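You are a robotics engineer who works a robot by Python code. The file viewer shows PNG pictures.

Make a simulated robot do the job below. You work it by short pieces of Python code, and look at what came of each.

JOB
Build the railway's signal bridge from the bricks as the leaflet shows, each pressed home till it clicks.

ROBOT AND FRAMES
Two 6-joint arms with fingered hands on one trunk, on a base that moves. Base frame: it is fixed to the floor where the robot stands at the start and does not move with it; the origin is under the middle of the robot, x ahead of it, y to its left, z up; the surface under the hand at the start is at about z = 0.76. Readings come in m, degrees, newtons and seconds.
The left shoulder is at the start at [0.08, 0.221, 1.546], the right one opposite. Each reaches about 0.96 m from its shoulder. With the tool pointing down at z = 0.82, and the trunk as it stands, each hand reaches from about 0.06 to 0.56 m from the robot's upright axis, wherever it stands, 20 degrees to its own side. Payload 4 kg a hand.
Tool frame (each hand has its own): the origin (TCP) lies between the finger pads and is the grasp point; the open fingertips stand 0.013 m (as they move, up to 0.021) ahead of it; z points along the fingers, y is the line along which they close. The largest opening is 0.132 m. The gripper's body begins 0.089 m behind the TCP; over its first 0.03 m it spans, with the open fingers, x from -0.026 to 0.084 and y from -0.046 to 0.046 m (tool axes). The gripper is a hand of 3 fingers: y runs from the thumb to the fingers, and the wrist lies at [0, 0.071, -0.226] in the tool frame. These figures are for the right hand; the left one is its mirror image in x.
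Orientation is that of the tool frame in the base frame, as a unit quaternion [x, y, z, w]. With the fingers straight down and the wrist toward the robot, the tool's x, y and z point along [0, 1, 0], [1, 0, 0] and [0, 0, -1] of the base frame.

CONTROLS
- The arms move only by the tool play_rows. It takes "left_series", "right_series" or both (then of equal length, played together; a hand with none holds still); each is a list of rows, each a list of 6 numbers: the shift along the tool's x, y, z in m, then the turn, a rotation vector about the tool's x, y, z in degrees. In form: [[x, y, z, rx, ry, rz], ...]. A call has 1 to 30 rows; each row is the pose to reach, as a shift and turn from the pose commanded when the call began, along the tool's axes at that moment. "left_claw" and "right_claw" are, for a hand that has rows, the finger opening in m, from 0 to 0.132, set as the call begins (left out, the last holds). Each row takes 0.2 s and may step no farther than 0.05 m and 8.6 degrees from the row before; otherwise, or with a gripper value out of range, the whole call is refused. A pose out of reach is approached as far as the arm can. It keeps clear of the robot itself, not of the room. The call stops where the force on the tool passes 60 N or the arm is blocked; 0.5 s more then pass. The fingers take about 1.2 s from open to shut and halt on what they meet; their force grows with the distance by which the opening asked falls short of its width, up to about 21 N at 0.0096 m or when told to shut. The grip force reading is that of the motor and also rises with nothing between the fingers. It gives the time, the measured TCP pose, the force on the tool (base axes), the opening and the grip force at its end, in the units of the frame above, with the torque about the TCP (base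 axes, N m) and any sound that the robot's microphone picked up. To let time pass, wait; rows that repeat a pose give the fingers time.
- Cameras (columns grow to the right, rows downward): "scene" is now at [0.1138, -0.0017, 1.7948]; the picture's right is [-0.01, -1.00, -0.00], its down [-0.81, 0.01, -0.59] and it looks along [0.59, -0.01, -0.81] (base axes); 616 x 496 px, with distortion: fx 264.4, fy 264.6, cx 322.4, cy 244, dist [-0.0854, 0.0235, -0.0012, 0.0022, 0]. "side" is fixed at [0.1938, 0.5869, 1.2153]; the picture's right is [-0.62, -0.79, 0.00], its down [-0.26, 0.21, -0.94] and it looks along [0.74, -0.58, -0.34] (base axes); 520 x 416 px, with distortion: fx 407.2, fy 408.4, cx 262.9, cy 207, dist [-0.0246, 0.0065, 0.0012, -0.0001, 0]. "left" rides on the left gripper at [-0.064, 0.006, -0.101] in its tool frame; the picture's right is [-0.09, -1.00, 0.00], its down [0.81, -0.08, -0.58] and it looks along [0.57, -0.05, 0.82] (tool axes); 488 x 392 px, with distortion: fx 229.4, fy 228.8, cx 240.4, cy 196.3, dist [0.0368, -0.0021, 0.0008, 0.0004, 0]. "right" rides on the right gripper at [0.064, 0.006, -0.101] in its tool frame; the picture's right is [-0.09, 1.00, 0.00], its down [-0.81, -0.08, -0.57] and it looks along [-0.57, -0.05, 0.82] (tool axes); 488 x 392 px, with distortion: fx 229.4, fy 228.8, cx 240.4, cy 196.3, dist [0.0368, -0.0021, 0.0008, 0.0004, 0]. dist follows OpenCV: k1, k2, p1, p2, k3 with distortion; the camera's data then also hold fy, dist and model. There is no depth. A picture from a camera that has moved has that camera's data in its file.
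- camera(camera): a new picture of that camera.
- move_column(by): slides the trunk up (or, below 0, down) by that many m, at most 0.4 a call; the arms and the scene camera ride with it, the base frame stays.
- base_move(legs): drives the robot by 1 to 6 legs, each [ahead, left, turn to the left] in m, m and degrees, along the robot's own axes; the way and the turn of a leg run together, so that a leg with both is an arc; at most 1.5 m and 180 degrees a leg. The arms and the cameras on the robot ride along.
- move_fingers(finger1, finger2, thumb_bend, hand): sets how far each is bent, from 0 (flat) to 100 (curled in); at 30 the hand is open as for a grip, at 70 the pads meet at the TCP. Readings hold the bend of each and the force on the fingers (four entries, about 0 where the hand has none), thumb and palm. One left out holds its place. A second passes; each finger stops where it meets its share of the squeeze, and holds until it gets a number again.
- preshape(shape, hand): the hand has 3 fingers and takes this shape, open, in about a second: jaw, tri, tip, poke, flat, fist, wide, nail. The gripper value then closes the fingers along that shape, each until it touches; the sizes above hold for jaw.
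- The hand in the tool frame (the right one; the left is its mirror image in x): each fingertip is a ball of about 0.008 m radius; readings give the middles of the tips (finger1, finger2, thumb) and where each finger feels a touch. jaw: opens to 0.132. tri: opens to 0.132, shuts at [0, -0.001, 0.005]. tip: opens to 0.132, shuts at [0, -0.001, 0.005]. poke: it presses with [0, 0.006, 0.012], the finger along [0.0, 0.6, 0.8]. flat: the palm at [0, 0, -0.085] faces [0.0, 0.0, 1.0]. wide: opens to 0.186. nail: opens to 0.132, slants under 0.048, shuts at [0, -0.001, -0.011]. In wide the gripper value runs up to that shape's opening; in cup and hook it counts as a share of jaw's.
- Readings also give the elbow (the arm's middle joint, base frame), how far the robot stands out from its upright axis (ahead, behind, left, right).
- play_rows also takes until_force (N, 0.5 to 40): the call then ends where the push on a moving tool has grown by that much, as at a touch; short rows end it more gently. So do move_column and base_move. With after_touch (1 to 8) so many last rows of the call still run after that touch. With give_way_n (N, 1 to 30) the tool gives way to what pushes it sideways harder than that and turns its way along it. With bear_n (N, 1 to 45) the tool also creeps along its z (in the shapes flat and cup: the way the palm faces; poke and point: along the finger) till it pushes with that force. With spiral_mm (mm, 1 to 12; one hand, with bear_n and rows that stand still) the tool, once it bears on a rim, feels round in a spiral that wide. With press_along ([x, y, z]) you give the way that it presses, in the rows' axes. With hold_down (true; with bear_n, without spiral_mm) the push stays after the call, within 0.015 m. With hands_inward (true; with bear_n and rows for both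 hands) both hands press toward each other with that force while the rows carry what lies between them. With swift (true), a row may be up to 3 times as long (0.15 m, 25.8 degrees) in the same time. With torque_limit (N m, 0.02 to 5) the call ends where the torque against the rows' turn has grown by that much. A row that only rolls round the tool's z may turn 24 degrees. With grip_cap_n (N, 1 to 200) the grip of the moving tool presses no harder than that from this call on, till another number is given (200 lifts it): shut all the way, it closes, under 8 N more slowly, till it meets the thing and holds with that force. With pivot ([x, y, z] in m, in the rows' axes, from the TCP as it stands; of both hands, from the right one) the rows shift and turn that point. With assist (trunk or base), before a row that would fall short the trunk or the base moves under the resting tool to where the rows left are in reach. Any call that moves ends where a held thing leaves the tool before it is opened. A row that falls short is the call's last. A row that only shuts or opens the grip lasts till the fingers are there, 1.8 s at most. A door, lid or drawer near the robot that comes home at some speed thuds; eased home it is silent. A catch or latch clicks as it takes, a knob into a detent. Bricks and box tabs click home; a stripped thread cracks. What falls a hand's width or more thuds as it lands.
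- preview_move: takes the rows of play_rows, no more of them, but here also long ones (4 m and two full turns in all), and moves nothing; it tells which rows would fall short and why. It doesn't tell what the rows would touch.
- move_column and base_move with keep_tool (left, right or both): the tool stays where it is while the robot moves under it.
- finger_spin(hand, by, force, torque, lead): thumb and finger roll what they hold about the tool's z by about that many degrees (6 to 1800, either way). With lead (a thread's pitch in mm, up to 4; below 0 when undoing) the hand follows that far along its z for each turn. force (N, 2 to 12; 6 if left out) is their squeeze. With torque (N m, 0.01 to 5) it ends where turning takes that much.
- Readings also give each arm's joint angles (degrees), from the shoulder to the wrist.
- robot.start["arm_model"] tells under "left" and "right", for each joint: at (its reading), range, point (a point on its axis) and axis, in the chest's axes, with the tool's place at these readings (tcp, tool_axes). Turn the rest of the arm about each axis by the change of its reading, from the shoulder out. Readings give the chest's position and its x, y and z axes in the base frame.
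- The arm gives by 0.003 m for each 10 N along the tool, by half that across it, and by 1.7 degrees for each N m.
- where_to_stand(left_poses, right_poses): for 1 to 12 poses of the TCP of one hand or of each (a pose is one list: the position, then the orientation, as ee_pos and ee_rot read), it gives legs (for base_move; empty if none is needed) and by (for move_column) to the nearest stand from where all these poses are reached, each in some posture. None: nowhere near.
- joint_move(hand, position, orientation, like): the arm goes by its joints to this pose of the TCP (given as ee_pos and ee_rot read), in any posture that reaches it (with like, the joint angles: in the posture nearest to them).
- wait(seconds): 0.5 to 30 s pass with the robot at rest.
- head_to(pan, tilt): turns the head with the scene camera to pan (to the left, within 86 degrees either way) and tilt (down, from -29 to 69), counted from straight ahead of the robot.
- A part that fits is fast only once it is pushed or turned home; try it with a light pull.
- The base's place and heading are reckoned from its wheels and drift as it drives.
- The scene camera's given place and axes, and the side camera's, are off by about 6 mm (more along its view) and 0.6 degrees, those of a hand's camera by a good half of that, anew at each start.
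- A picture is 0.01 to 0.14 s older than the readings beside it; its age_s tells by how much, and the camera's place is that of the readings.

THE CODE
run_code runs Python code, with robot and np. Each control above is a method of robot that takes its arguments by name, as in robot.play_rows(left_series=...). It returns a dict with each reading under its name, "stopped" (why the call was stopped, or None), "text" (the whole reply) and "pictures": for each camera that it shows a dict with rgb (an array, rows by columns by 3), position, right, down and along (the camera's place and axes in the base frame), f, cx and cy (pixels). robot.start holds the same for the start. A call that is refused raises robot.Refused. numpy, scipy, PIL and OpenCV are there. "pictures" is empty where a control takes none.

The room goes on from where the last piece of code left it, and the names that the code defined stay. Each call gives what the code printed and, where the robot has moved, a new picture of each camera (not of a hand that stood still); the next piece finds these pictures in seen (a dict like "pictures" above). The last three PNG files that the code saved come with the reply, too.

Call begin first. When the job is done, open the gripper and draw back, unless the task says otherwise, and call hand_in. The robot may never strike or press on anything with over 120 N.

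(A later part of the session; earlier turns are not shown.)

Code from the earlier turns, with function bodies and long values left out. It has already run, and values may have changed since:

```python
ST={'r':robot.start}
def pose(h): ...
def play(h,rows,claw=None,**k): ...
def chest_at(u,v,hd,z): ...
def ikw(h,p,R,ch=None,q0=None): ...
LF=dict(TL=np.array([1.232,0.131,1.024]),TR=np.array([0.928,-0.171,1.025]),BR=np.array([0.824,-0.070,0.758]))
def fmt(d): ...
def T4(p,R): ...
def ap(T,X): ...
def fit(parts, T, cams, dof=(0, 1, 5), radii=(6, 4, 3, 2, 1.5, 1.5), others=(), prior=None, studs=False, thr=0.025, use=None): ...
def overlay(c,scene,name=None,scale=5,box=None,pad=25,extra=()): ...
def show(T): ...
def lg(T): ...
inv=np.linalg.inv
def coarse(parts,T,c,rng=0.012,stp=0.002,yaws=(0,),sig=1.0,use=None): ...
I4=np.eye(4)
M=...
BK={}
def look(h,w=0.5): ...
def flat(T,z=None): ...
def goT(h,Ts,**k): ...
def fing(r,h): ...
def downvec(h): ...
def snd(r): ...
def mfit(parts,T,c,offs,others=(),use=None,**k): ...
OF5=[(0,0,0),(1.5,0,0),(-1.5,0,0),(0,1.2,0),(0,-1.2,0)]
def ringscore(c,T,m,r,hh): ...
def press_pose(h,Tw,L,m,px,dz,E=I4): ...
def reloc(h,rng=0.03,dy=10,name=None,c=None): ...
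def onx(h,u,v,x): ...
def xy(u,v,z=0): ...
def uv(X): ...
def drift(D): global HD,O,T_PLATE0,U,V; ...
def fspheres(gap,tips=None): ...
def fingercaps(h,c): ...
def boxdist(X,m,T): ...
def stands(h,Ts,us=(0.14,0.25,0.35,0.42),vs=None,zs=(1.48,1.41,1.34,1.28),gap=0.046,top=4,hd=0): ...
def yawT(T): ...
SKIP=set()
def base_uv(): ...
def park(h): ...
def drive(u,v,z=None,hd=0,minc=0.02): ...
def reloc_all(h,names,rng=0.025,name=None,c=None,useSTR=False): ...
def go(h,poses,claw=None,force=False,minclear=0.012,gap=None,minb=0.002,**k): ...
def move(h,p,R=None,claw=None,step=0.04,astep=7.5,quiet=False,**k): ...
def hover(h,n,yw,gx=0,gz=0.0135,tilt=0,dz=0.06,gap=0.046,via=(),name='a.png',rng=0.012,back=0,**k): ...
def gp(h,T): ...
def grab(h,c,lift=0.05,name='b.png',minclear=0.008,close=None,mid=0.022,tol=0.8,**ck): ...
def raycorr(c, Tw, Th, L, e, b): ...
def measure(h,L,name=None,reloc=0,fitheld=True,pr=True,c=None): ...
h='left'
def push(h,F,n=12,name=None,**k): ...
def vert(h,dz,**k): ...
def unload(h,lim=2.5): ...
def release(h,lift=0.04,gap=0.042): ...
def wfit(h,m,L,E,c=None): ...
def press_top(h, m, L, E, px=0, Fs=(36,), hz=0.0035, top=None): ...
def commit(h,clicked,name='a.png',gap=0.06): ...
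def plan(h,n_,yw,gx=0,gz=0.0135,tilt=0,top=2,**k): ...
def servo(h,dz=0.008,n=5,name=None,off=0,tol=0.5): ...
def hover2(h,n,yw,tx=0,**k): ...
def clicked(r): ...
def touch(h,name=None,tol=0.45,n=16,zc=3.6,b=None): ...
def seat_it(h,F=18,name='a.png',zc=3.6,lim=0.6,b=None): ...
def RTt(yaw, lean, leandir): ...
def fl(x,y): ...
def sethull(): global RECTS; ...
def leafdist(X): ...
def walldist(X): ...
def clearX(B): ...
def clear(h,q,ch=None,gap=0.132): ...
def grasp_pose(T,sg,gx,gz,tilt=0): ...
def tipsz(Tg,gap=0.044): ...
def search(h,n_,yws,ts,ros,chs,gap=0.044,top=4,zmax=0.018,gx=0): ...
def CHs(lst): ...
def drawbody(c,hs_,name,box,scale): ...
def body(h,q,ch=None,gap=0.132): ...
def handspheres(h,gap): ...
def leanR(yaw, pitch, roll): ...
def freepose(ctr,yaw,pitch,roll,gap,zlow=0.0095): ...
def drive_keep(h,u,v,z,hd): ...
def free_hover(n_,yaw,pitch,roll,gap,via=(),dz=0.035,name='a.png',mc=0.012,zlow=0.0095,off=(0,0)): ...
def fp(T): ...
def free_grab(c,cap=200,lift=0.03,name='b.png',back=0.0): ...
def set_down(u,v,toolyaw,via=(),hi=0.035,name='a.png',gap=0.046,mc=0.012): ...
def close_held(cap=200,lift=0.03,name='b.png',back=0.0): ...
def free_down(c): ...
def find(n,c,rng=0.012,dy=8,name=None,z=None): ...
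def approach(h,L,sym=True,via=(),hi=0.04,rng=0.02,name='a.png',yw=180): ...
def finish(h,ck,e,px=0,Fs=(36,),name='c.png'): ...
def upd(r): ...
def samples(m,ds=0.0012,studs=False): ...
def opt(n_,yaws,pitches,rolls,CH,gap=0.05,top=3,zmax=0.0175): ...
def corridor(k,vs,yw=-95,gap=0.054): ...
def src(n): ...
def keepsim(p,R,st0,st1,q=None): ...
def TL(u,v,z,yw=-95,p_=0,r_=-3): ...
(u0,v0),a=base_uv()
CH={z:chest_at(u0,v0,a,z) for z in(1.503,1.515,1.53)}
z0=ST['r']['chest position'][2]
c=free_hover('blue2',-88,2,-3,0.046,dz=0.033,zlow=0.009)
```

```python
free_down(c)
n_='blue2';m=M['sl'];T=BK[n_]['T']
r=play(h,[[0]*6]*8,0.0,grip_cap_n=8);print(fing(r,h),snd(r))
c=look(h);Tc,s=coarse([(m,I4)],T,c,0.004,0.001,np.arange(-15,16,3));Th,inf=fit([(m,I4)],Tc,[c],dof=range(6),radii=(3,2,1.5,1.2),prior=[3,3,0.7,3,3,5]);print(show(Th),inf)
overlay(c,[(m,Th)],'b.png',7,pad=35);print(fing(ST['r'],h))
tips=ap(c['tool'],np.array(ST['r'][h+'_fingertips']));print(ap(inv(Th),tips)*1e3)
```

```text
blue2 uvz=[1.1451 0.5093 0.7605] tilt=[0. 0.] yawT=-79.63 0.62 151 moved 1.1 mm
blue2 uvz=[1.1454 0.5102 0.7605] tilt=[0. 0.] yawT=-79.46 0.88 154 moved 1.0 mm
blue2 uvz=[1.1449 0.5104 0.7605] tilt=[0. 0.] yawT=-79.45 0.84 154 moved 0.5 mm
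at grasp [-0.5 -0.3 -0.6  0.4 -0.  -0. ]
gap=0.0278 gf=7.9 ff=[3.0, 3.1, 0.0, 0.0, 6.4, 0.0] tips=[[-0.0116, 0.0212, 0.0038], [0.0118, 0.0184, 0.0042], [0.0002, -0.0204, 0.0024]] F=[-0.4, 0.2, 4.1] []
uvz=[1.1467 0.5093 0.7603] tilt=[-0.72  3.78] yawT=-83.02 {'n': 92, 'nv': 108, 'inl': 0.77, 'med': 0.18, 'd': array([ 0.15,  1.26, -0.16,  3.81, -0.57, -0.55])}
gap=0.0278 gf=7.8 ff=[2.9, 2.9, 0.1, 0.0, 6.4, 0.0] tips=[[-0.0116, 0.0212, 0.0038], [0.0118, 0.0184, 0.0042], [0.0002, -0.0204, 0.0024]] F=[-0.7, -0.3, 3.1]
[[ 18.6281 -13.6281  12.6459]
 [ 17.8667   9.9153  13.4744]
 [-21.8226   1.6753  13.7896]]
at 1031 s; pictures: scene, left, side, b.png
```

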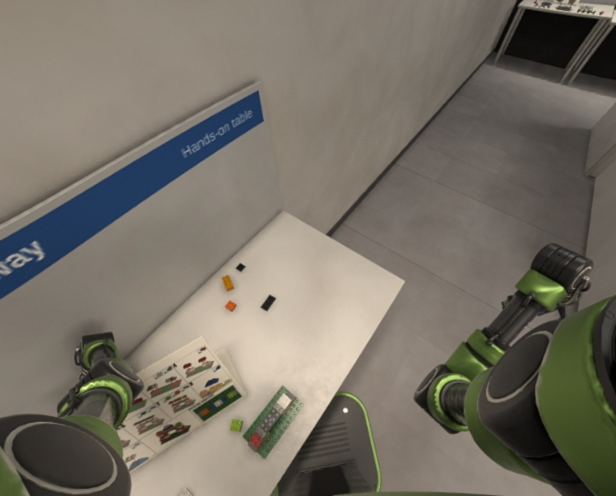

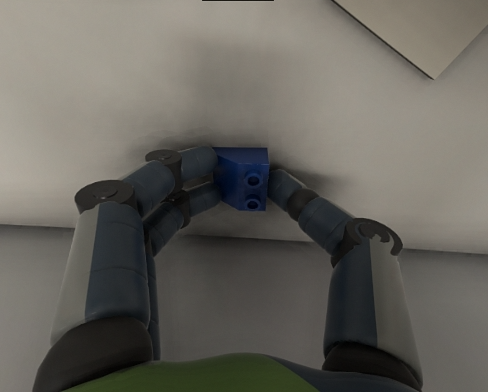

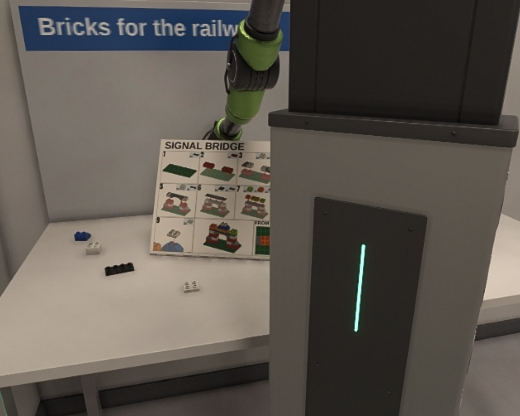

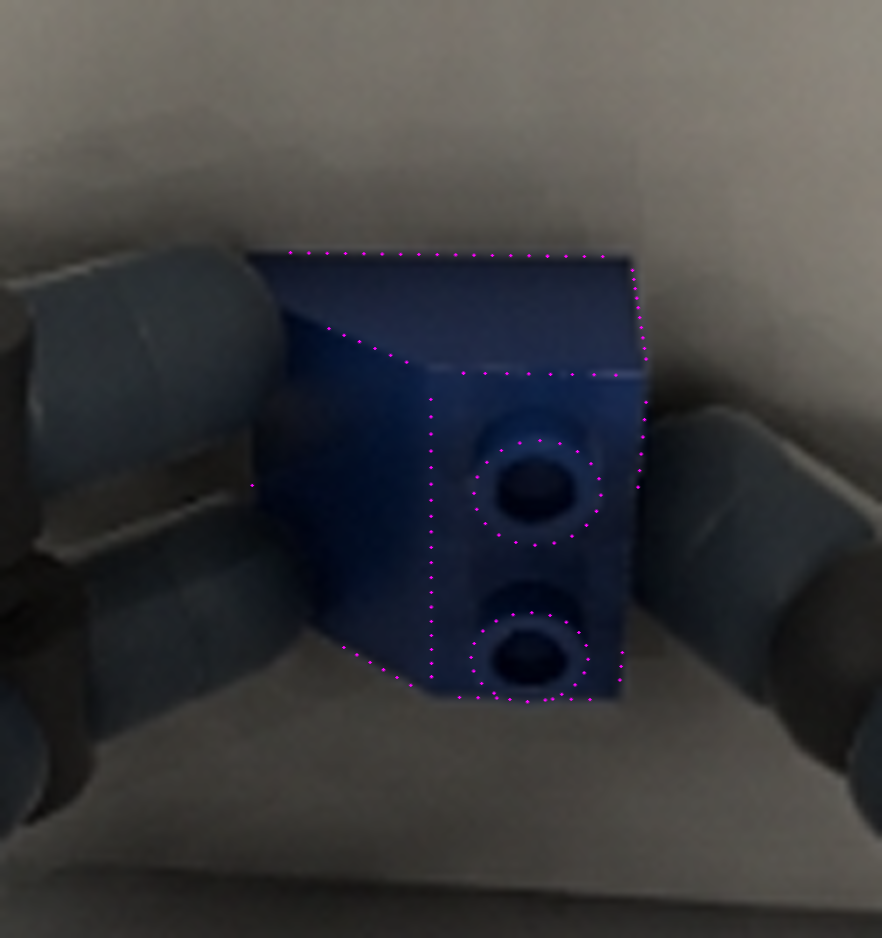

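```python
p,R=pose(h);print(uv(p),yawT(T4(p,R)));zc=p[2];SKIP.add('blue2')
for v in (0.51,0.55,0.58,0.61,0.64,0.68,0.72,0.76):
    out=[]
    for u in(1.10,1.12,1.13,1.14,1.147):
        for yw in(-88,-96):
            q,e,mg=ikw(h,xy(u,v,zc),leanR(yw,2,-3));cl=clear(h,q,None,0.03);out.append('%d:%2d/%2d/%2d'%(-yw,cl['leaf']*1e3,cl['back']*1e3,mg if e<1e-3 else -1))
    print(v,' '.join(out))
SKIP.clear()
```

```text
[1.1468 0.5101 0.7773] -87.99997042173246
0.51 88:-9/64/34 96:-16/71/37 88: 4/43/26 96:-4/51/31 88:13/32/21 96: 3/41/27 88:25/21/15 96:12/31/22 88:35/14/ 9 96:19/24/18
0.55 88:-12/66/32 96:-19/72/35 88: 2/45/23 96:-7/52/28 88:11/34/18 96: 1/42/24 88:24/23/11 96:10/32/19 88:32/14/ 0 96:18/25/14
0.58 88:-14/67/29 96:-21/72/33 88: 1/46/20 96:-7/52/26 88:11/35/14 96: 0/42/21 88:28/23/ 3 96: 9/32/15 88:42/12/-1 96:19/26/ 9
0.61 88:-15/69/26 96:-23/73/30 88: 1/47/15 96:-9/53/22 88:14/35/ 6 96: 0/43/16 88:33/21/-1 96:12/33/ 7 88:40/15/-1 96:27/21/-1
0.64 88:-17/69/21 96:-26/74/26 88: 3/47/ 6 96:-10/54/16 88:21/32/-1 96: 1/44/ 7 88:31/24/-1 96:19/28/-1 88:37/19/-1 96:27/20/-1
0.68 88:-21/69/ 9 96:-33/75/17 88: 4/45/-1 96:-8/50/-1 88:13/38/-1 96: 2/38/-1 88:21/28/-1 96:12/28/-1 88:27/21/-1 96:17/22/-1
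0.72 88:-15/68/-1 96:-26/71/-1 88: 1/50/-1 96:-7/50/-1 88: 9/40/-1 96: 0/41/-1 88:16/31/-1 96: 8/33/-1 88:21/24/-1 96:13/27/-1
0.76 88:11/71/-1 96: 9/72/-1 88:19/53/-1 96:16/55/-1 88:24/44/-1 96:20/46/-1 88:28/35/-1 96:24/37/-1 88:32/30/-1 96:27/31/-1
at 1031 s; pictures: none, as the robot has not moved
```

```python
SKIP.add('blue2')
for v in (0.51,0.46,0.42,0.38,0.34):
  for u in(1.147,1.13,1.11):
    out=[];q=np.array(ST['r'][h+'_joint angles'])
    for yw in(-70,-80,-88,-100,-115,-130,-145,-160,-175):
        q,e,mg=ikw(h,xy(u,v,zc),leanR(yw,2,-3),None,q);cl=clear(h,q,None,0.046);out.append('%d:%3d/%2d/%2d'%(-yw,cl['leaf']*1e3,cl['back']*1e3,mg if e<1e-3 else -1))
    print(v,u,' '.join(out))
SKIP.clear();print({k:uv(v) for k,v in LF.items()})
```

```text
0.51 1.147 70: 69/-11/-1 80: 58/-1/-1 88: 35/13/ 9 100: 13/24/21 115: -3/21/30 130:-15/12/35 145:-23/ 2/36 160:-28/-4/ 2 175:-22/-16/-1
0.51 1.13 70: 50/ 2/-1 80: 27/20/14 88: 13/32/21 100: -1/41/29 115:-14/38/36 130:-24/29/40 145:-31/19/34 160:-34/12/ 1 175:-33/ 0/-1
0.51 1.11 70: 19/27/18 80:  6/41/25 88: -3/53/30 100:-14/61/36 115:-24/58/41 130:-33/49/45 145:-38/39/32 160:-38/32/-1 175:-37/19/-1
0.46 1.147 70: 73/-14/-1 80: 61/-4/-1 88: 35/11/11 100: 18/23/22 115:  0/20/31 130:-11/11/37 145:-20/ 1/40 160:-25/-5/15 175:-25/-12/-1
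0.46 1.13 70: 58/ 0/-1 80: 27/18/15 88: 18/30/22 100:  3/40/30 115:-10/37/37 130:-20/28/42 145:-28/18/44 160:-31/11/14 175:-32/ 3/-1
0.46 1.11 70: 22/24/19 80: 10/39/26 88:  1/51/31 100: -9/60/37 115:-20/57/42 130:-30/48/47 145:-36/38/42 160:-37/31/13 175:-41/23/-1
0.42 1.147 70: 78/-16/-1 80: 67/-6/-1 88: 40/ 9/ 9 100: 19/22/21 115:  5/19/30 130: -8/10/37 145:-17/ 0/41 160:-23/-6/25 175:-24/-11/-1
0.42 1.13 70: 63/-2/-1 80: 32/15/14 88: 19/27/21 100:  9/39/29 115: -6/36/36 130:-17/27/42 145:-25/17/45 160:-30/10/24 175:-30/ 5/-1
0.42 1.11 70: 24/22/18 80: 14/37/25 88:  7/48/30 100: -4/59/36 115:-17/56/42 130:-26/47/47 145:-31/37/50 160:-35/30/23 175:-33/25/-1
0.38 1.147 70: 84/-16/-1 80: 74/-7/-1 88: 61/ 5/ 0 100: 25/21/19 115: 11/18/29 130: -2/ 9/35 145:-12/ 0/40 160:-19/-7/34 175:-22/-10/ 1
0.38 1.13 70: 72/-4/-1 80: 42/13/ 9 88: 25/25/18 100: 12/38/27 115:  0/35/35 130:-12/26/40 145:-20/16/44 160:-26/ 9/34 175:-29/ 6/ 0
0.38 1.11 70: 32/20/15 80: 18/34/23 88: 11/46/28 100:  0/58/34 115:-12/55/41 130:-21/46/46 145:-26/36/49 160:-30/29/33 175:-36/26/ 0
0.34 1.147 70: 92/-15/-1 80: 83/-7/-1 88: 74/ 1/-1 100: 37/20/13 115: 14/18/25 130:  4/ 8/33 145: -6/-1/38 160:-13/-8/42 175:-18/-11/12
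0.34 1.13 70: 80/-4/-1 80: 68/ 7/-1 88: 39/22/12 100: 18/37/23 115:  6/35/32 130: -5/25/38 145:-15/15/43 160:-21/ 8/42 175:-26/ 5/12
0.34 1.11 70: 49/17/ 7 80: 27/32/18 88: 16/43/24 100:  8/57/31 115: -5/55/38 130:-16/45/44 145:-24/35/48 160:-28/28/42 175:-32/25/12
{'TL': array([1.043, 0.613, 1.022]), 'TR': array([0.898, 0.219, 1.022]), 'BR': array([0.759, 0.272, 0.762]), 'BL': array([0.904, 0.666, 0.762])}
at 1031 s; pictures: none, as the robot has not moved
```

```python
SKIP.add('blue2');(u0,v0),a=base_uv()
for v,u in ((0.51,1.147),(0.51,1.135),(0.51,1.12),(0.45,1.135),(0.45,1.12)):
  for z in(1.513,1.525,1.54,1.555,1.57):
    out=[];q=np.array(ST['r'][h+'_joint angles']);ch=chest_at(u0,v0,a,z)
    for yw in(-80,-88,-100,-110,-120,-130,-140,-150):
        q1,e,mg=ikw(h,xy(u,v,zc),leanR(yw,2,-3),ch,q);cl=clear(h,q1,ch,0.046);out.append('%d:%3d/%2d/%2d'%(-yw,cl['leaf']*1e3,cl['back']*1e3,mg) if e<1e-3 else '%d:    -    '%-yw)
    print(v,u,z,' '.join(out))
SKIP.clear()
```

```text
0.51 1.147 1.513 80:    -     88: 30/14/13 100: 11/24/23 110:  0/23/29 120: -8/19/33 130:-15/12/36 140:-22/ 5/38 150:-27/ 0/24
0.51 1.147 1.525 80:    -     88:    -     100: 22/24/15 110:  8/23/23 120: -2/19/28 130:-10/12/31 140:-17/ 5/34 150:-23/ 0/27
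0.51 1.147 1.54 80:    -     88:    -     100:    -     110: 21/23/13 120:  7/19/20 130: -3/12/24 140:-10/ 5/27 150:-17/ 0/29
0.51 1.147 1.555 80:    -     88:    -     100:    -     110:    -     120: 21/19/ 6 130:  6/12/15 140: -3/ 5/19 150:-10/ 0/21
0.51 1.147 1.57 80:    -     88:    -     100:    -     110:    -     120:    -     130:    -     140:  8/ 5/ 2 150: -2/ 0/ 8
0.51 1.135 1.513 80: 30/15/13 88: 17/27/21 100:  1/36/28 110: -7/35/33 120:-15/31/37 130:-23/24/40 140:-28/17/42 150:-30/12/23
0.51 1.135 1.525 80:    -     88: 29/26/12 100:  9/36/22 110: -1/35/28 120:-10/31/32 130:-18/24/35 140:-24/17/37 150:-28/12/25
0.51 1.135 1.54 80:    -     88:    -     100: 23/36/12 110:  8/35/20 120: -2/31/25 130:-11/24/29 140:-19/17/32 150:-24/12/29
0.51 1.135 1.555 80:    -     88:    -     100:    -     110: 22/35/ 7 120:  6/31/16 130: -4/24/21 140:-12/17/24 150:-19/12/26
0.51 1.135 1.57 80:    -     88:    -     100:    -     110:    -     120:    -     130:  5/24/ 9 140: -5/17/14 150:-15/12/17
0.51 1.12 1.513 80: 13/31/22 88:  3/43/28 100: -8/51/34 110:-16/50/38 120:-24/46/41 130:-30/39/44 140:-35/32/41 150:-34/27/21
0.51 1.12 1.525 80: 25/30/15 88: 12/42/21 100: -2/51/29 110:-11/50/33 120:-19/46/37 130:-26/39/40 140:-32/32/42 150:-34/27/23
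0.51 1.12 1.54 80:    -     88: 19/40/10 100:  7/51/21 110: -4/50/27 120:-12/46/31 130:-21/39/34 140:-28/32/36 150:-34/27/26
0.51 1.12 1.555 80:    -     88:    -     100: 13/51/ 9 110:  4/50/18 120: -6/46/24 130:-15/39/27 140:-23/32/30 150:-33/27/31
0.51 1.12 1.57 80:    -     88:    -     100:    -     110:    -     120:  2/46/13 130: -8/39/19 140:-20/32/22 150:-30/27/24
0.45 1.135 1.513 80: 29/12/15 88: 18/24/22 100:  7/35/30 110: -2/33/34 120:-11/30/38 130:-18/22/41 140:-23/16/44 150:-26/10/36
0.45 1.135 1.525 80:    -     88: 33/23/14 100: 16/35/24 110:  4/33/29 120: -4/30/34 130:-12/22/37 140:-19/16/40 150:-22/10/39
0.45 1.135 1.54 80:    -     88:    -     100: 30/35/14 110: 15/33/22 120:  3/30/27 130: -4/22/31 140:-12/16/34 150:-18/10/36
0.45 1.135 1.555 80:    -     88:    -     100:    -     110: 29/33/11 120: 13/30/19 130:  3/22/24 140: -5/16/27 150:-12/10/30
0.45 1.135 1.57 80:    -     88:    -     100:    -     110:    -     120: 30/30/ 3 130: 13/22/14 140:  3/16/19 150: -5/10/22
0.45 1.12 1.513 80: 16/28/24 88:  9/40/29 100: -2/50/35 110:-11/48/39 120:-19/45/42 130:-25/37/45 140:-30/31/47 150:-29/25/35
0.45 1.12 1.525 80: 29/27/16 88: 18/39/23 100:  4/50/30 110: -5/48/35 120:-13/45/38 130:-20/37/41 140:-26/31/44 150:-28/25/37
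0.45 1.12 1.54 80:    -     88: 33/37/13 100: 14/50/23 110:  2/48/28 120: -6/45/33 130:-14/37/36 140:-21/31/38 150:-25/25/40
0.45 1.12 1.555 80:    -     88:    -     100: 28/50/12 110: 12/48/20 120:  1/45/26 130: -7/37/30 140:-15/31/33 150:-21/25/34
0.45 1.12 1.57 80:    -     88:    -     100:    -     110: 27/48/ 6 120: 10/45/16 130:  0/37/22 140: -9/31/25 150:-16/25/28
at 1031 s; pictures: none, as the robot has not moved
```

```python
SKIP.add('blue2');(u0,v0),a=base_uv();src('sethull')
for v in (0.51,0.46,0.42,0.38,0.34,0.30,0.26,0.22,0.18,0.14):
    out=[];q=np.array(ST['r'][h+'_joint angles'])
    for u in(1.135,1.12,1.10,1.08,1.06):
      best=None
      for yw in range(-80,-131,-2):
        q1,e,mg=ikw(h,xy(u,v,zc),leanR(yw,2,-3),None,q)
        if e>1e-3 or mg<12:continue
        cl=clear(h,q1,None,0.046);s=min(cl['leaf'],cl['back'])
        if best is None or s>best[0]:best=(s,'%.3f y%d:%3d/%2d/%2d'%(u,-yw,cl['leaf']*1e3,cl['back']*1e3,mg))
      out.append(best[1] if best else '-')
    print(v,' | '.join(out))
for vb,z in((0.36,1.513),(0.40,1.513),(0.44,1.513),(0.40,1.525),(0.44,1.525),(0.48,1.525)):
  ch=chest_at(0.44,vb,a,z);out=[]
  for v in(0.51,0.56,0.60,0.64,0.68,0.72,0.76):
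      best=None
      for u in(1.147,1.14,1.13,1.12):
       for yw in range(-80,-105,-4):
        q1,e,mg=ikw(h,xy(u,v,zc),leanR(yw,2,-3),ch,q)
        if e>1e-3 or mg<11:continue
        cl=clear(h,q1,ch,0.046);s=min(cl['leaf'],cl['back'])
        if best is None or s>best[0]:best=(s,'%.2f %.3f y%d:%3d/%2d'%(v,u,-yw,cl['leaf']*1e3,cl['back']*1e3))
      out.append(best[1] if best else '-')
  print(vb,z,' | '.join(out))
SKIP.clear()
```

```text
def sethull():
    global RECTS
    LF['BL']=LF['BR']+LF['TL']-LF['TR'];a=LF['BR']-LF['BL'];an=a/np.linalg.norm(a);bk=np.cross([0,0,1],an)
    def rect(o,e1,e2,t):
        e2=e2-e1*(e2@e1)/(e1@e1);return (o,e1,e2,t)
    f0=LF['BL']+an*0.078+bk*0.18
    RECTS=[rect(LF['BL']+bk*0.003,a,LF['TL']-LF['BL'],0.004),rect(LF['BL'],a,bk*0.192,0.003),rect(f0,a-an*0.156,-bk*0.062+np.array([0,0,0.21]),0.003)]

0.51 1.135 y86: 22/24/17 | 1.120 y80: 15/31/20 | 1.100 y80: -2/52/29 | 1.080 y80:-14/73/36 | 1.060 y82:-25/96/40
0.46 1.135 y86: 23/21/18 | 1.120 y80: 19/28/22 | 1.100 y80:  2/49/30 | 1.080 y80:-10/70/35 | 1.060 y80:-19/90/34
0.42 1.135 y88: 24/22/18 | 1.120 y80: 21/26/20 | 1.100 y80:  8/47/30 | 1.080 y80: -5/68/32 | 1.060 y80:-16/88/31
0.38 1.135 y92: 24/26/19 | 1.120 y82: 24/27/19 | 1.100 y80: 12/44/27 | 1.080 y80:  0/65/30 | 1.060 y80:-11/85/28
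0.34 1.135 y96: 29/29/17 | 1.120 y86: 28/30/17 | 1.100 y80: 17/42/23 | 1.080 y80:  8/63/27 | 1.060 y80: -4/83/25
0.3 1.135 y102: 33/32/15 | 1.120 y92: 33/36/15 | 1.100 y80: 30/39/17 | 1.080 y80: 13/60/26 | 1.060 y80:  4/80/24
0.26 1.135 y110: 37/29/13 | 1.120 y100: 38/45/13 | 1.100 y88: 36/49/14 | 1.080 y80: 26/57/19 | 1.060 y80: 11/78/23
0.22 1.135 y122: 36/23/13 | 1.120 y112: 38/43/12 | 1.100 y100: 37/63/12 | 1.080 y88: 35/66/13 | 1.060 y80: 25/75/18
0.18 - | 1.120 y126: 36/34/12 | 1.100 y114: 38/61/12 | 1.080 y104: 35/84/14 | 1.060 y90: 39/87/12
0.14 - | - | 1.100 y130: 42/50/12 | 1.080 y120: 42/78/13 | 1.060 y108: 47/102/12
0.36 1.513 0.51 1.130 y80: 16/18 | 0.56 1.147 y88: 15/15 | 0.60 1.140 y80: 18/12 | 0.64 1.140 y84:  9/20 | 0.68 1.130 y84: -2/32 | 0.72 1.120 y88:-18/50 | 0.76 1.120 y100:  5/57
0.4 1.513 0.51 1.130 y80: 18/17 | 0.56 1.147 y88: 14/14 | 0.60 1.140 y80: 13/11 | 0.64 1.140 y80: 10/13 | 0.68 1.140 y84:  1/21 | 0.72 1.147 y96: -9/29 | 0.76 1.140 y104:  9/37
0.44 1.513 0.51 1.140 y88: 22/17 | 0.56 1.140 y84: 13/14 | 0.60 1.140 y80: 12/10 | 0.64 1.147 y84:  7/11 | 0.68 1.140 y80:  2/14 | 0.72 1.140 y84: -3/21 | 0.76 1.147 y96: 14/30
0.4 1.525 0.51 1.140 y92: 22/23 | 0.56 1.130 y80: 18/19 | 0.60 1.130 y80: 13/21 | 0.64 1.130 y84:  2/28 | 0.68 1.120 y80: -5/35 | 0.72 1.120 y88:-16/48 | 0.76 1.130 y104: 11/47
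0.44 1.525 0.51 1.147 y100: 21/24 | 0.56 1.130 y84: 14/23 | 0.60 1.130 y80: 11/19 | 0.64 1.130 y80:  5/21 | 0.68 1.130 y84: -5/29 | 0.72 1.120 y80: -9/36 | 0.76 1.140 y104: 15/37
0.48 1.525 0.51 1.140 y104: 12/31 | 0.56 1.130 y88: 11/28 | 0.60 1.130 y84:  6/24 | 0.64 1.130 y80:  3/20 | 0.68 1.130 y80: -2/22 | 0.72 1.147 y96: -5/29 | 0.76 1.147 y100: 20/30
at 1031 s; pictures: none, as the robot has not moved
```

```python
TH_s=inv(c['tool'])@flat(Th)
def slide(n_,wps,pr_=(2,-3),mc=0.012,name='b.png'):
    global TH_s
    m=M[BK[n_]['k']];SKIP.add(n_)
    try:
        for u,v,yw in wps:
            p,R=pose(h);go(h,[(xy(u,v,p[2]),leanR(yw,*pr_))],step=0.005,astep=2,minclear=mc,gap=0.03)
            c=look(h);T0=flat(c['tool']@TH_s);T,s=coarse([(m,I4)],T0,c,0.003,0.001,np.arange(-8,9,2));T,inf=fit([(m,I4)],T,[c],dof=range(6),radii=(3,2,1.5,1.2),prior=[3,3,0.5,1,1,5])
            r=ST['r'];F=r[h+'_mean force'];tips=ap(inv(T)@c['tool'],np.array(r[h+'_fingertips']))*1e3
            print(show(T),inf['inl'],'F',F,'gap',r[h+'_finger_gap'],'tipz',tips[:,2].round(1),'tipy',tips[:,1].round(1),'trunk',r['chest position'][2])
            BK[n_]['T']=flat(T);TH_s=inv(c['tool'])@flat(T);overlay(c,[(m,T)],name,7,pad=35)
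            if inf['inl']<0.5 or abs(tips[2,1])>6 or tips[:2,2].max()>17 or F[2]>9:raise RuntimeError('check')
            if F[2]>5:vert(h,0.0006)
    finally:SKIP.discard(n_)
slide('blue2',[(1.142,0.495,-88),(1.138,0.46,-88),(1.136,0.42,-89)])
```

```text
uvz=[1.1425 0.4941 0.7605] tilt=[-0.7  0.3] yawT=-84.54 0.57 F [2.0, 2.01, 4.08] gap 0.0275 tipz [10.5 12.2 13.8] tipy [-14.   10.6  -0.1] trunk 1.5132
uvz=[1.1376 0.46   0.7605] tilt=[-0.67  0.36] yawT=-85.03 0.58 F [1.08, 2.26, 4.45] gap 0.0272 tipz [10.8 12.5 14.1] tipy [-14.1  10.5  -0.2] trunk 1.5141
uvz=[1.1372 0.4204 0.7605] tilt=[-0.71  0.39] yawT=-85.36 0.55 F [2.14, 3.48, 6.16] gap 0.0266 tipz [11.5 12.4 14.6] tipy [-14.6  10.    0.3] trunk 1.5141
at 1038 s; pictures: scene, left, side, b.png
```

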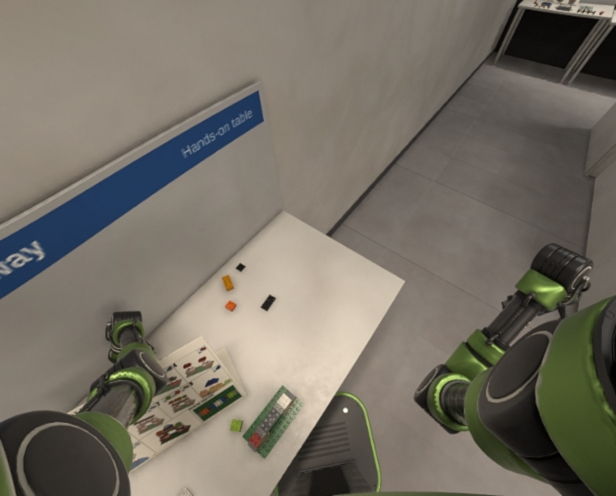

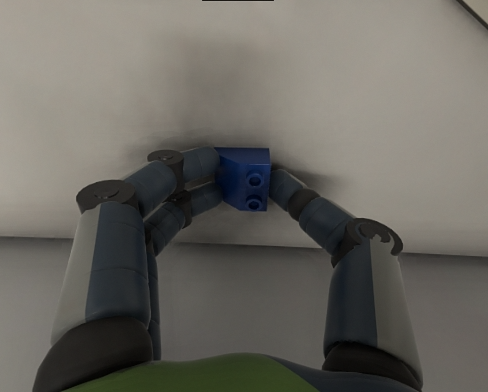

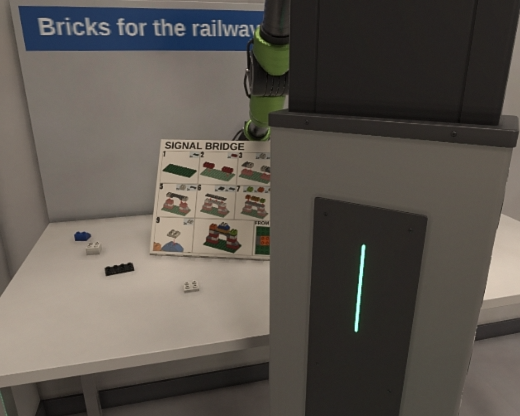

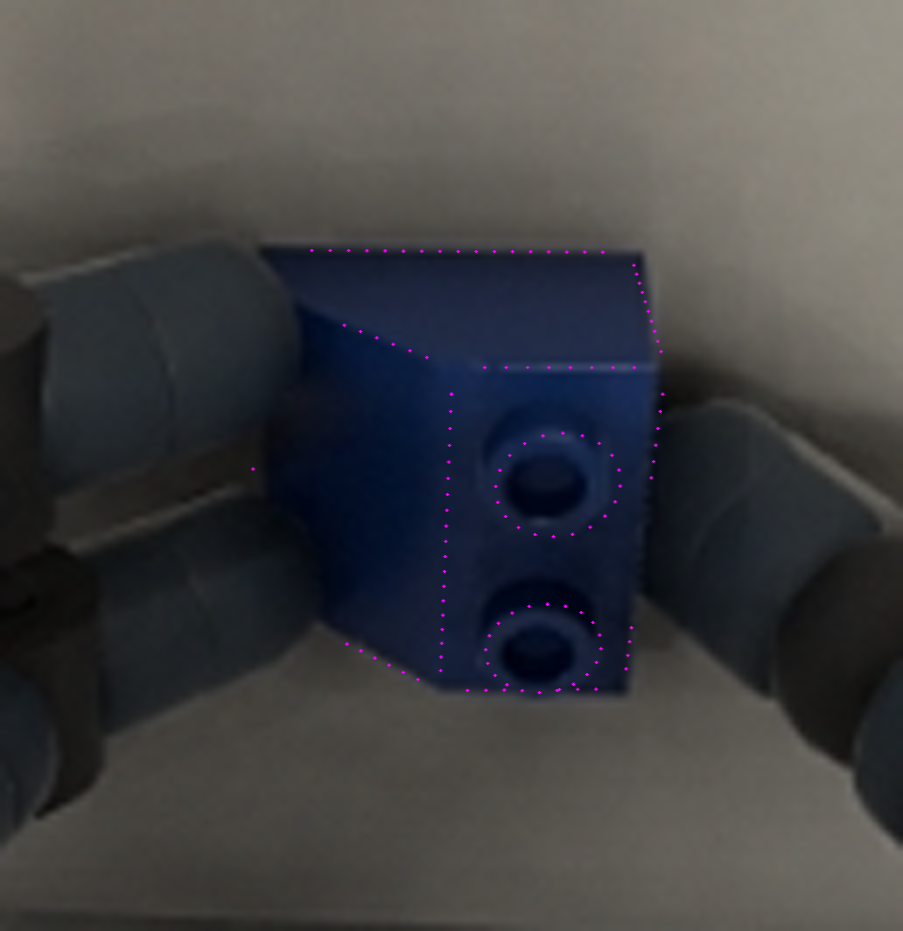

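```python
r=play(h,[[0]*6]*4,0.0,grip_cap_n=4);print(fing(r,h))
c=look(h);m=M['sl'];T,inf=mfit([(m,I4)],BK['blue2']['T'],c,OF5,dof=range(6),radii=(3,2,1.5,1.2),prior=[3,3,1,5,5,5]);print(show(T),inf,ST['r'][h+'_mean force'])
print(lg(inv(flat(T))@T).round(1));overlay(c,[(m,T)],'b.png',7,pad=35);print(ap(inv(T)@c['tool'],np.array(ST['r'][h+'_fingertips']))*1e3)
```

```text
gap=0.0269 gf=4.1 ff=[2.5, 1.3, 0.0, 0.0, 4.7, 0.0] tips=[[-0.0119, 0.0221, 0.0048], [0.0123, 0.0194, 0.0046], [-0.0001, -0.0218, 0.0038]] F=[3.0, 1.9, 5.0]
uvz=[1.1367 0.4203 0.7609] tilt=[-1.04  4.62] yawT=-84.25 {'n': 94, 'nv': 114, 'inl': 0.77, 'med': 0.15, 'd': array([ 0.64, -0.39,  0.36,  4.68, -0.71,  1.16]), 'sc': np.float64(0.3176)} [2.67, 1.95, 5.31]
[-0.   0.   0.4 -1.   4.6  0. ]
[[ 18.8437 -14.3711  12.4089]
 [ 19.4586   9.8094  13.9229]
 [-22.5989   0.7522  12.9397]]
at 1040 s; pictures: scene, side, b.png
```

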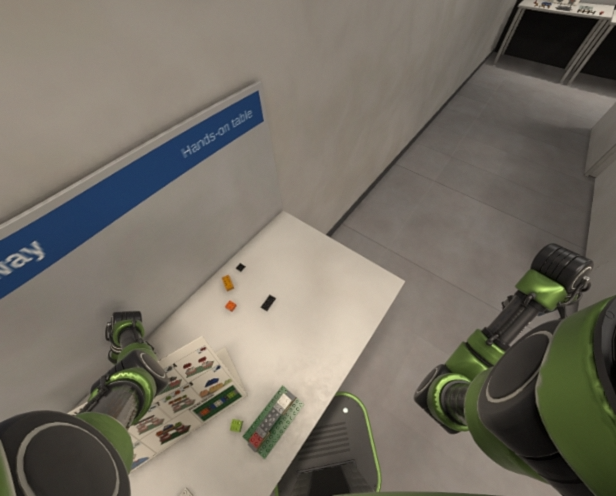

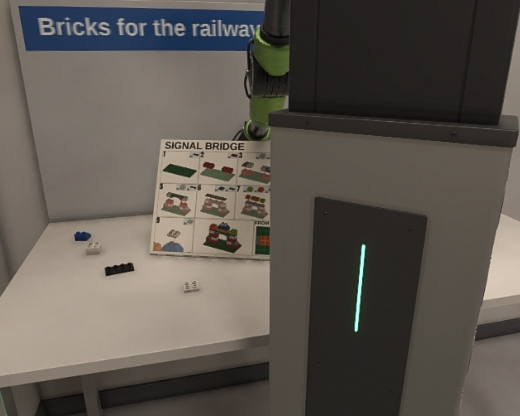

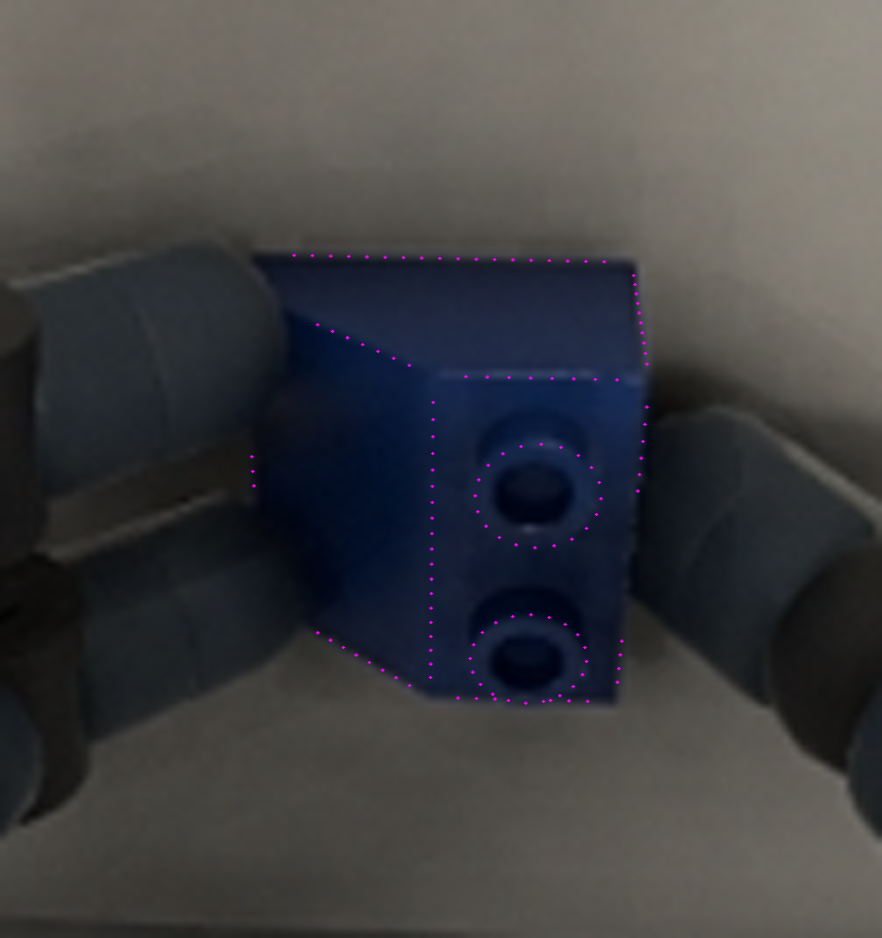

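```python
TH_s=inv(c['tool'])@T
def slide(n_,wps,pr_=(2,-3),mc=0.012,name='b.png'):
    global TH_s
    m=M[BK[n_]['k']];SKIP.add(n_)
    try:
        for u,v,yw in wps:
            p,R=pose(h);go(h,[(xy(u,v,p[2]),leanR(yw,*pr_))],step=0.004,astep=2,minclear=mc,gap=0.03)
            c=look(h);T0=c['tool']@TH_s;T,s=coarse([(m,I4)],T0,c,0.003,0.001,np.arange(-8,9,2));T,inf=mfit([(m,I4)],T,c,OF5[:3],dof=range(6),radii=(3,2,1.5,1.2),prior=[3,3,1,4,4,5])
            r=ST['r'];F=r[h+'_mean force'];tips=ap(inv(T)@c['tool'],np.array(r[h+'_fingertips']))*1e3
            print(show(T),inf['inl'],'F',F,'gap',r[h+'_finger_gap'],'tipz',tips[:,2].round(1),'tipy',tips[:,1].round(1),'trunk',r['chest position'][2])
            BK[n_]['T']=flat(T);TH_s=inv(c['tool'])@T;overlay(c,[(m,T)],name,7,pad=35)
            if inf['inl']<0.5 or abs(tips[2,1])>6 or tips[:2,2].max()>18 or F[2]>9 or T[2,2]<0.98:raise RuntimeError('check')
            if F[2]>4.5:vert(h,0.0005)
    finally:SKIP.discard(n_)
vert(h,0.0006)
slide('blue2',[(1.133,0.385,-91),(1.128,0.345,-92),(1.12,0.30,-92)])
```

```text
uvz=[1.1345 0.3836 0.761 ] tilt=[-0.84  6.47] yawT=-86.80 0.74 F [1.51, 2.08, 4.41] gap 0.027 tipz [12.3 14.3 11.9] tipy [-13.6  10.2   1.3] trunk 1.5141
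uvz=[1.1274 0.3469 0.7612] tilt=[-0.79  5.54] yawT=-87.02 0.78 F [1.21, 2.27, 4.16] gap 0.0276 tipz [12.4 13.7 11.2] tipy [-14.4  10.3   0.9] trunk 1.5141
uvz=[1.1211 0.301  0.762 ] tilt=[-0.84  6.69] yawT=-88.06 0.86 F [1.0, 1.49, 2.98] gap 0.0275 tipz [12.5 14.  10.8] tipy [-14.3  10.3   1. ] trunk 1.5139
at 1049 s; pictures: scene, left, side, b.png
```

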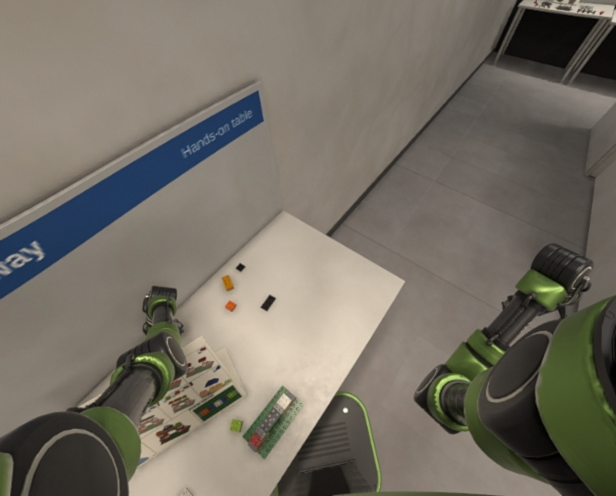

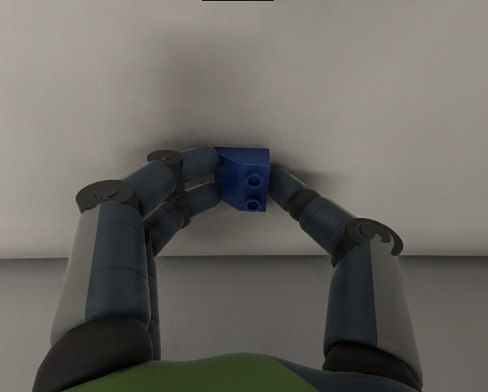

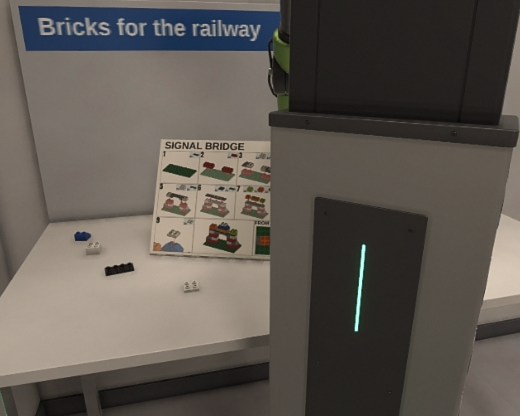

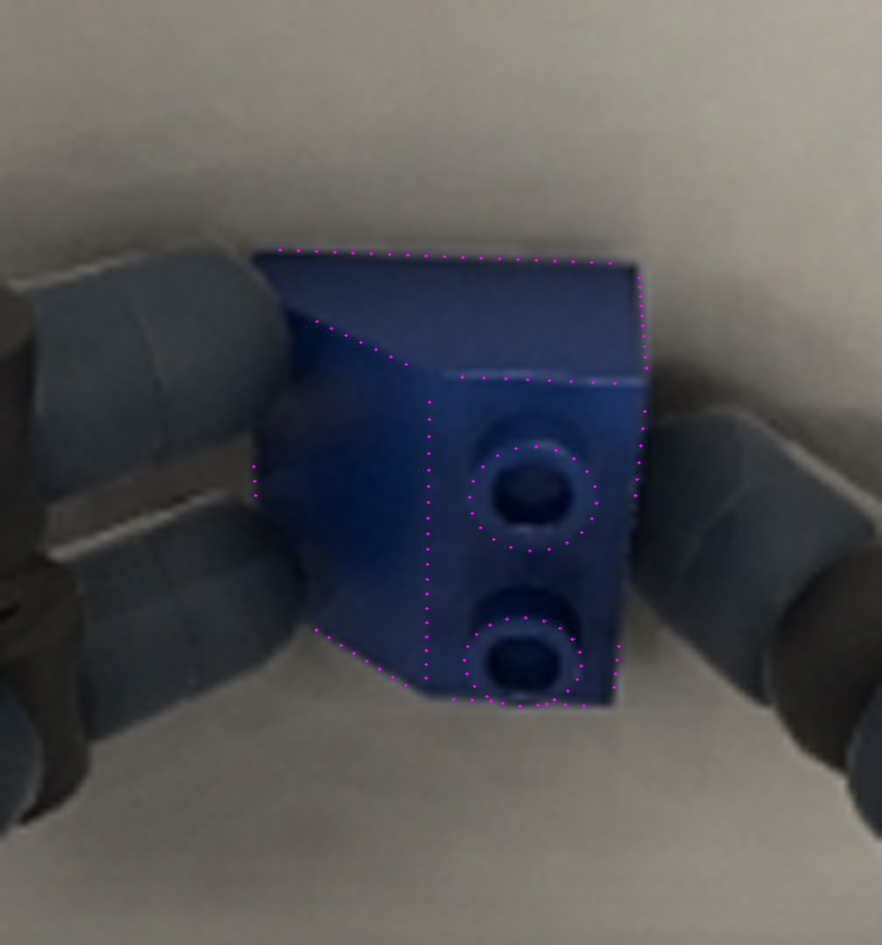

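```python
slide('blue2',[(1.10,0.26,-88),(1.08,0.22,-88),(1.06,0.18,-90)])
print(fmt(clear(h,ST['r'][h+'_joint angles'],None,0.046)),ST['r'][h+'_joint angles'])
zc=pose(h)[0][2];SKIP.add('blue2')
for u,v in ((1.06,0.18),(1.03,0.16),(1.0,0.145),(0.97,0.13),(0.94,0.12),(0.90,0.11),(0.86,0.10),(0.82,0.10)):
    out=[];q=np.array(ST['r'][h+'_joint angles'])
    for yw in(-80,-90,-105,-120,-135,-150,-165,-180):
        q1,e,mg=ikw(h,xy(u,v,zc),leanR(yw,2,-3),None,q)
        if e<1e-3:q=q1
        cl=clear(h,q1,None,0.046);out.append('%d:%3d/%2d/%2d'%(-yw,cl['leaf']*1e3,cl['bricks']*1e3,mg) if e<1e-3 else '%d:    -    '%-yw)
    print(u,v,' '.join(out))
SKIP.clear()
```

```text
uvz=[1.1003 0.2594 0.7613] tilt=[-1.07  6.46] yawT=-83.23 0.78 F [0.89, 1.79, 2.57] gap 0.0274 tipz [12.8 14.1 10.9] tipy [-14.6  10.1   0.7] trunk 1.5139
uvz=[1.0805 0.2232 0.7614] tilt=[-1.    6.12] yawT=-83.45 0.83 F [2.24, 2.28, 4.82] gap 0.0275 tipz [12.2 13.7 10.7] tipy [-14.8   9.9   0.6] trunk 1.5139
uvz=[1.0611 0.1809 0.761 ] tilt=[-0.73  8.08] yawT=-85.19 0.81 F [2.16, 1.64, 3.9] gap 0.0268 tipz [12.8 14.2 10.2] tipy [-14.8   9.9   1.4] trunk 1.5139
leaf=0.032 back=0.091 wall=0.636 table=0.005 bricks=0.004 [10.2, 28.8, 0.0, 31.4, -35.2, -87.3, -43.8]
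1.06 0.18 80:    -     90: 40/29/11 105: 19/32/23 120:  8/29/32 135: -4/33/39 150:-15/42/44 165:-26/52/48 180:-32/62/43
1.03 0.16 80: 43/ 9/11 90: 31/ 9/19 105: 24/ 9/28 120: 18/12/36 135: 12/18/42 150:  3/27/47 165: -7/38/51 180:-21/47/49
1.0 0.145 80: 37/ 1/19 90: 34/ 0/20 105: 35/ 3/25 120: 34/12/32 135: 31/22/41 150: 25/30/50 165: 15/39/54 180: -2/38/54
0.97 0.13 80: 42/11/15 90: 44/18/17 105: 50/27/22 120: 54/35/29 135: 53/44/37 150: 48/45/47 165: 36/37/56 180: 20/28/59
0.94 0.12 80: 45/42/12 90: 44/48/14 105: 46/55/19 120: 51/56/26 135: 57/59/34 150: 57/50/44 165: 57/42/54 180: 43/35/61
0.9 0.11 80: 66/48/ 9 90: 63/48/11 105: 62/48/16 120: 62/51/22 135: 63/58/30 150: 50/67/39 165: 46/66/50 180: 50/61/60
0.86 0.1 80: 88/46/ 6 90: 85/47/ 8 105: 83/52/12 120: 83/61/18 135: 78/70/26 150: 61/79/35 165: 49/87/45 180: 44/82/56
0.82 0.1 80: 90/69/ 3 90: 89/74/ 5 105: 92/83/ 9 120: 94/92/15 135: 94/101/22 150: 75/108/30 165: 59/101/40 180: 47/93/51
at 1059 s; pictures: scene, left, side, b.png
```

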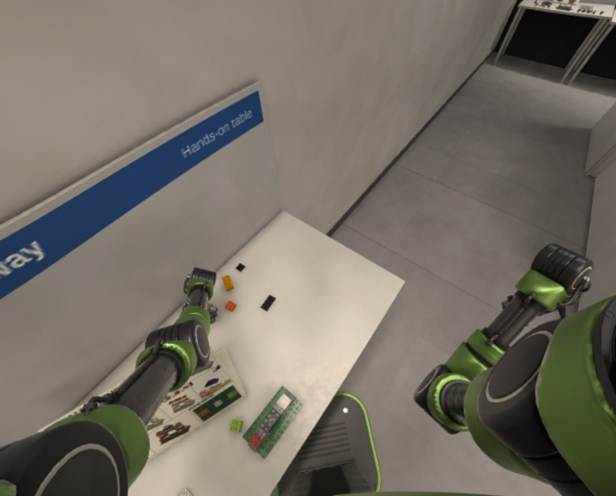

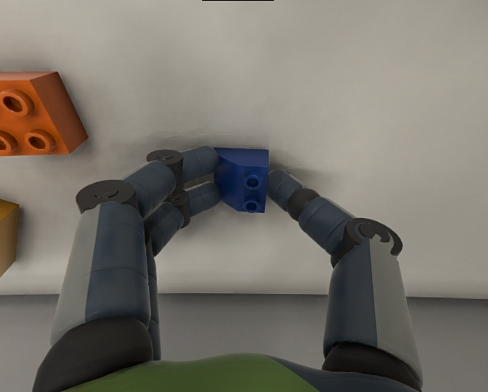

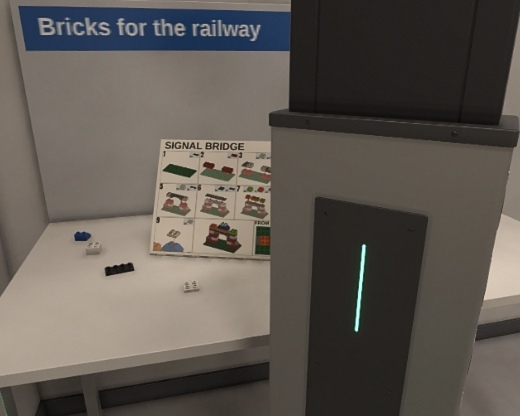

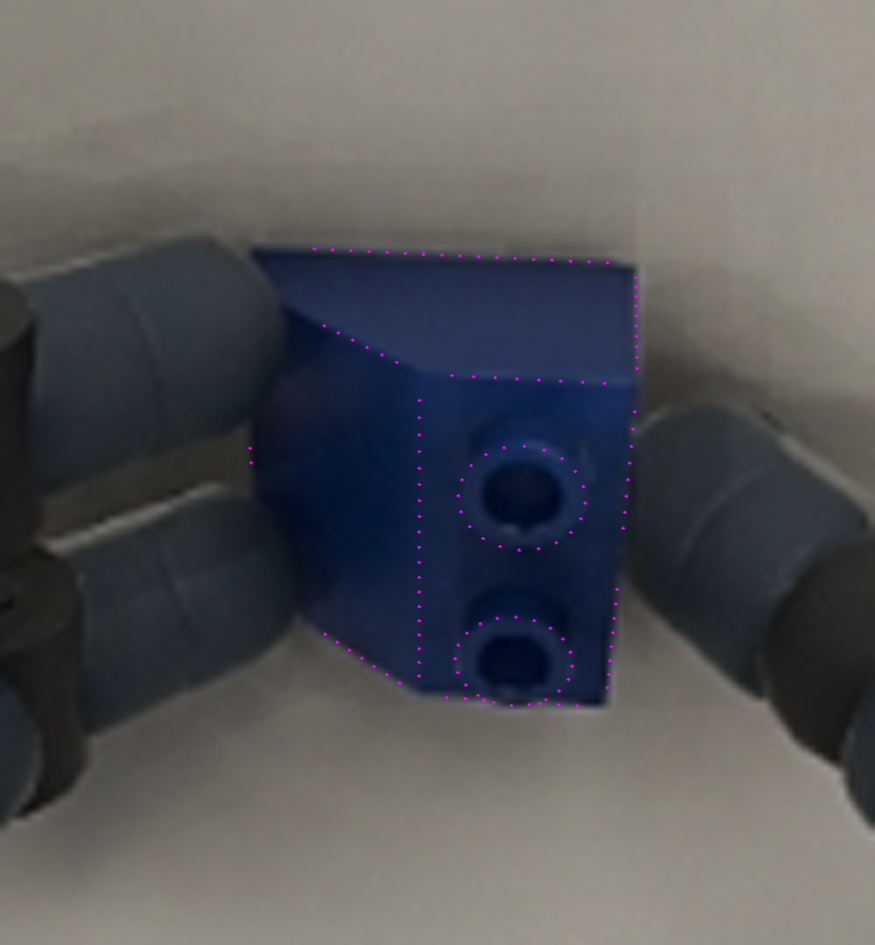

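```python
T,inf=find('orange',look(h),0.01,6)
if inf['inl']>0.6:BK['orange']['T']=T
wps=[(1.04,0.177,-98),(1.02,0.172,-106),(1.0,0.165,-120),(0.98,0.155,-135),(0.96,0.14,-148),(0.935,0.122,-160),(0.915,0.115,-175),(0.91,0.115,-190)]
SKIP.add('blue2');q=np.array(ST['r'][h+'_joint angles'])
for u,v,yw in wps:
    q,e,mg=ikw(h,xy(u,v,zc),leanR(yw,2,-3),None,q);print(u,v,yw,round(mg),fmt(clear(h,q,None,0.03)))
SKIP.clear()
```

```text
orange uvz=[1.0314 0.0799 0.7605] tilt=[0. 0.] yawT=95.57 0.58 121 moved 4.4 mm
1.04 0.177 -98 26 leaf=0.019 back=0.119 wall=0.636 table=0.002 bricks=0.031
1.02 0.172 -106 28 leaf=0.017 back=0.144 wall=0.636 table=0.002 bricks=0.028
1.0 0.165 -120 33 leaf=0.022 back=0.160 wall=0.636 table=0.002 bricks=0.029
0.98 0.155 -135 40 leaf=0.034 back=0.171 wall=0.636 table=0.002 bricks=0.044
0.96 0.14 -148 46 leaf=0.049 back=0.183 wall=0.636 table=0.002 bricks=0.058
0.935 0.122 -160 51 leaf=0.054 back=0.203 wall=0.636 table=0.002 bricks=0.053
0.915 0.115 -175 60 leaf=0.053 back=0.219 wall=0.636 table=0.002 bricks=0.056
0.91 0.115 -190 58 leaf=0.051 back=0.224 wall=0.630 table=0.002 bricks=0.056
at 1059 s; pictures: scene, side
```

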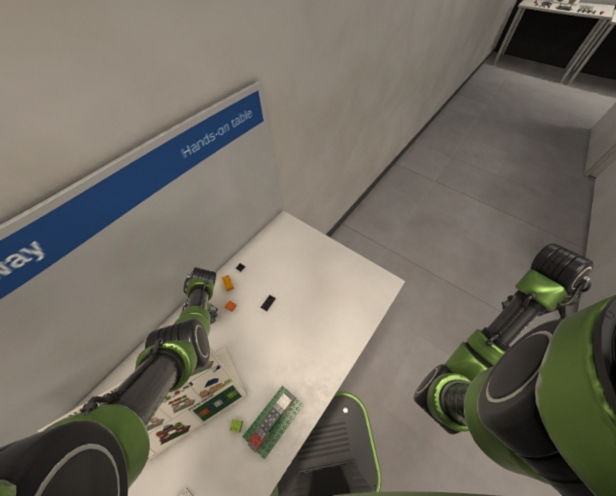

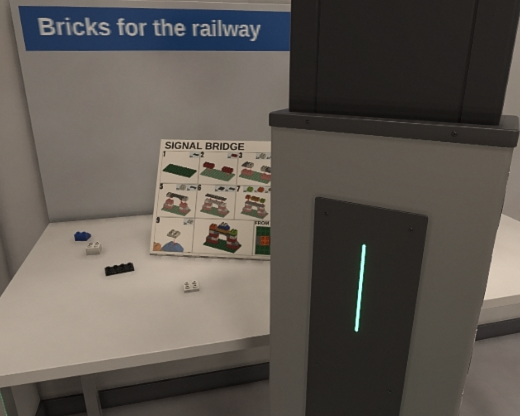

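```python
slide('blue2',[(1.04,0.175,-96),(1.02,0.168,-105),(1.0,0.162,-120),(0.98,0.152,-135)])
```

```text
uvz=[1.042  0.1743 0.7614] tilt=[-0.81  8.37] yawT=-89.96 0.86 F [2.17, -0.73, 3.9] gap 0.0267 tipz [12.5 14.4 10.3] tipy [-15.6   8.9   1.3] trunk 1.5134
uvz=[1.0217 0.1679 0.7613] tilt=[-0.76  9.08] yawT=-99.15 0.85 F [1.67, 0.05, 2.55] gap 0.0266 tipz [12.8 14.7 10.1] tipy [-15.6   9.    1.5] trunk 1.5134
uvz=[1.0009 0.1605 0.7622] tilt=[-0.6   9.93] yawT=-113.99 0.83 F [1.1, -0.82, 1.88] gap 0.0265 tipz [13.3 15.2  9.9] tipy [-15.6   9.    1.3] trunk 1.5134
uvz=[0.9817 0.152  0.7606] tilt=[-0.57  8.96] yawT=-129.16 0.9 F [1.21, -0.29, 2.74] gap 0.0269 tipz [13.1 14.8 10.2] tipy [-16.    8.6   1.2] trunk 1.5134
at 1069 s; pictures: scene, left, side, b.png
```

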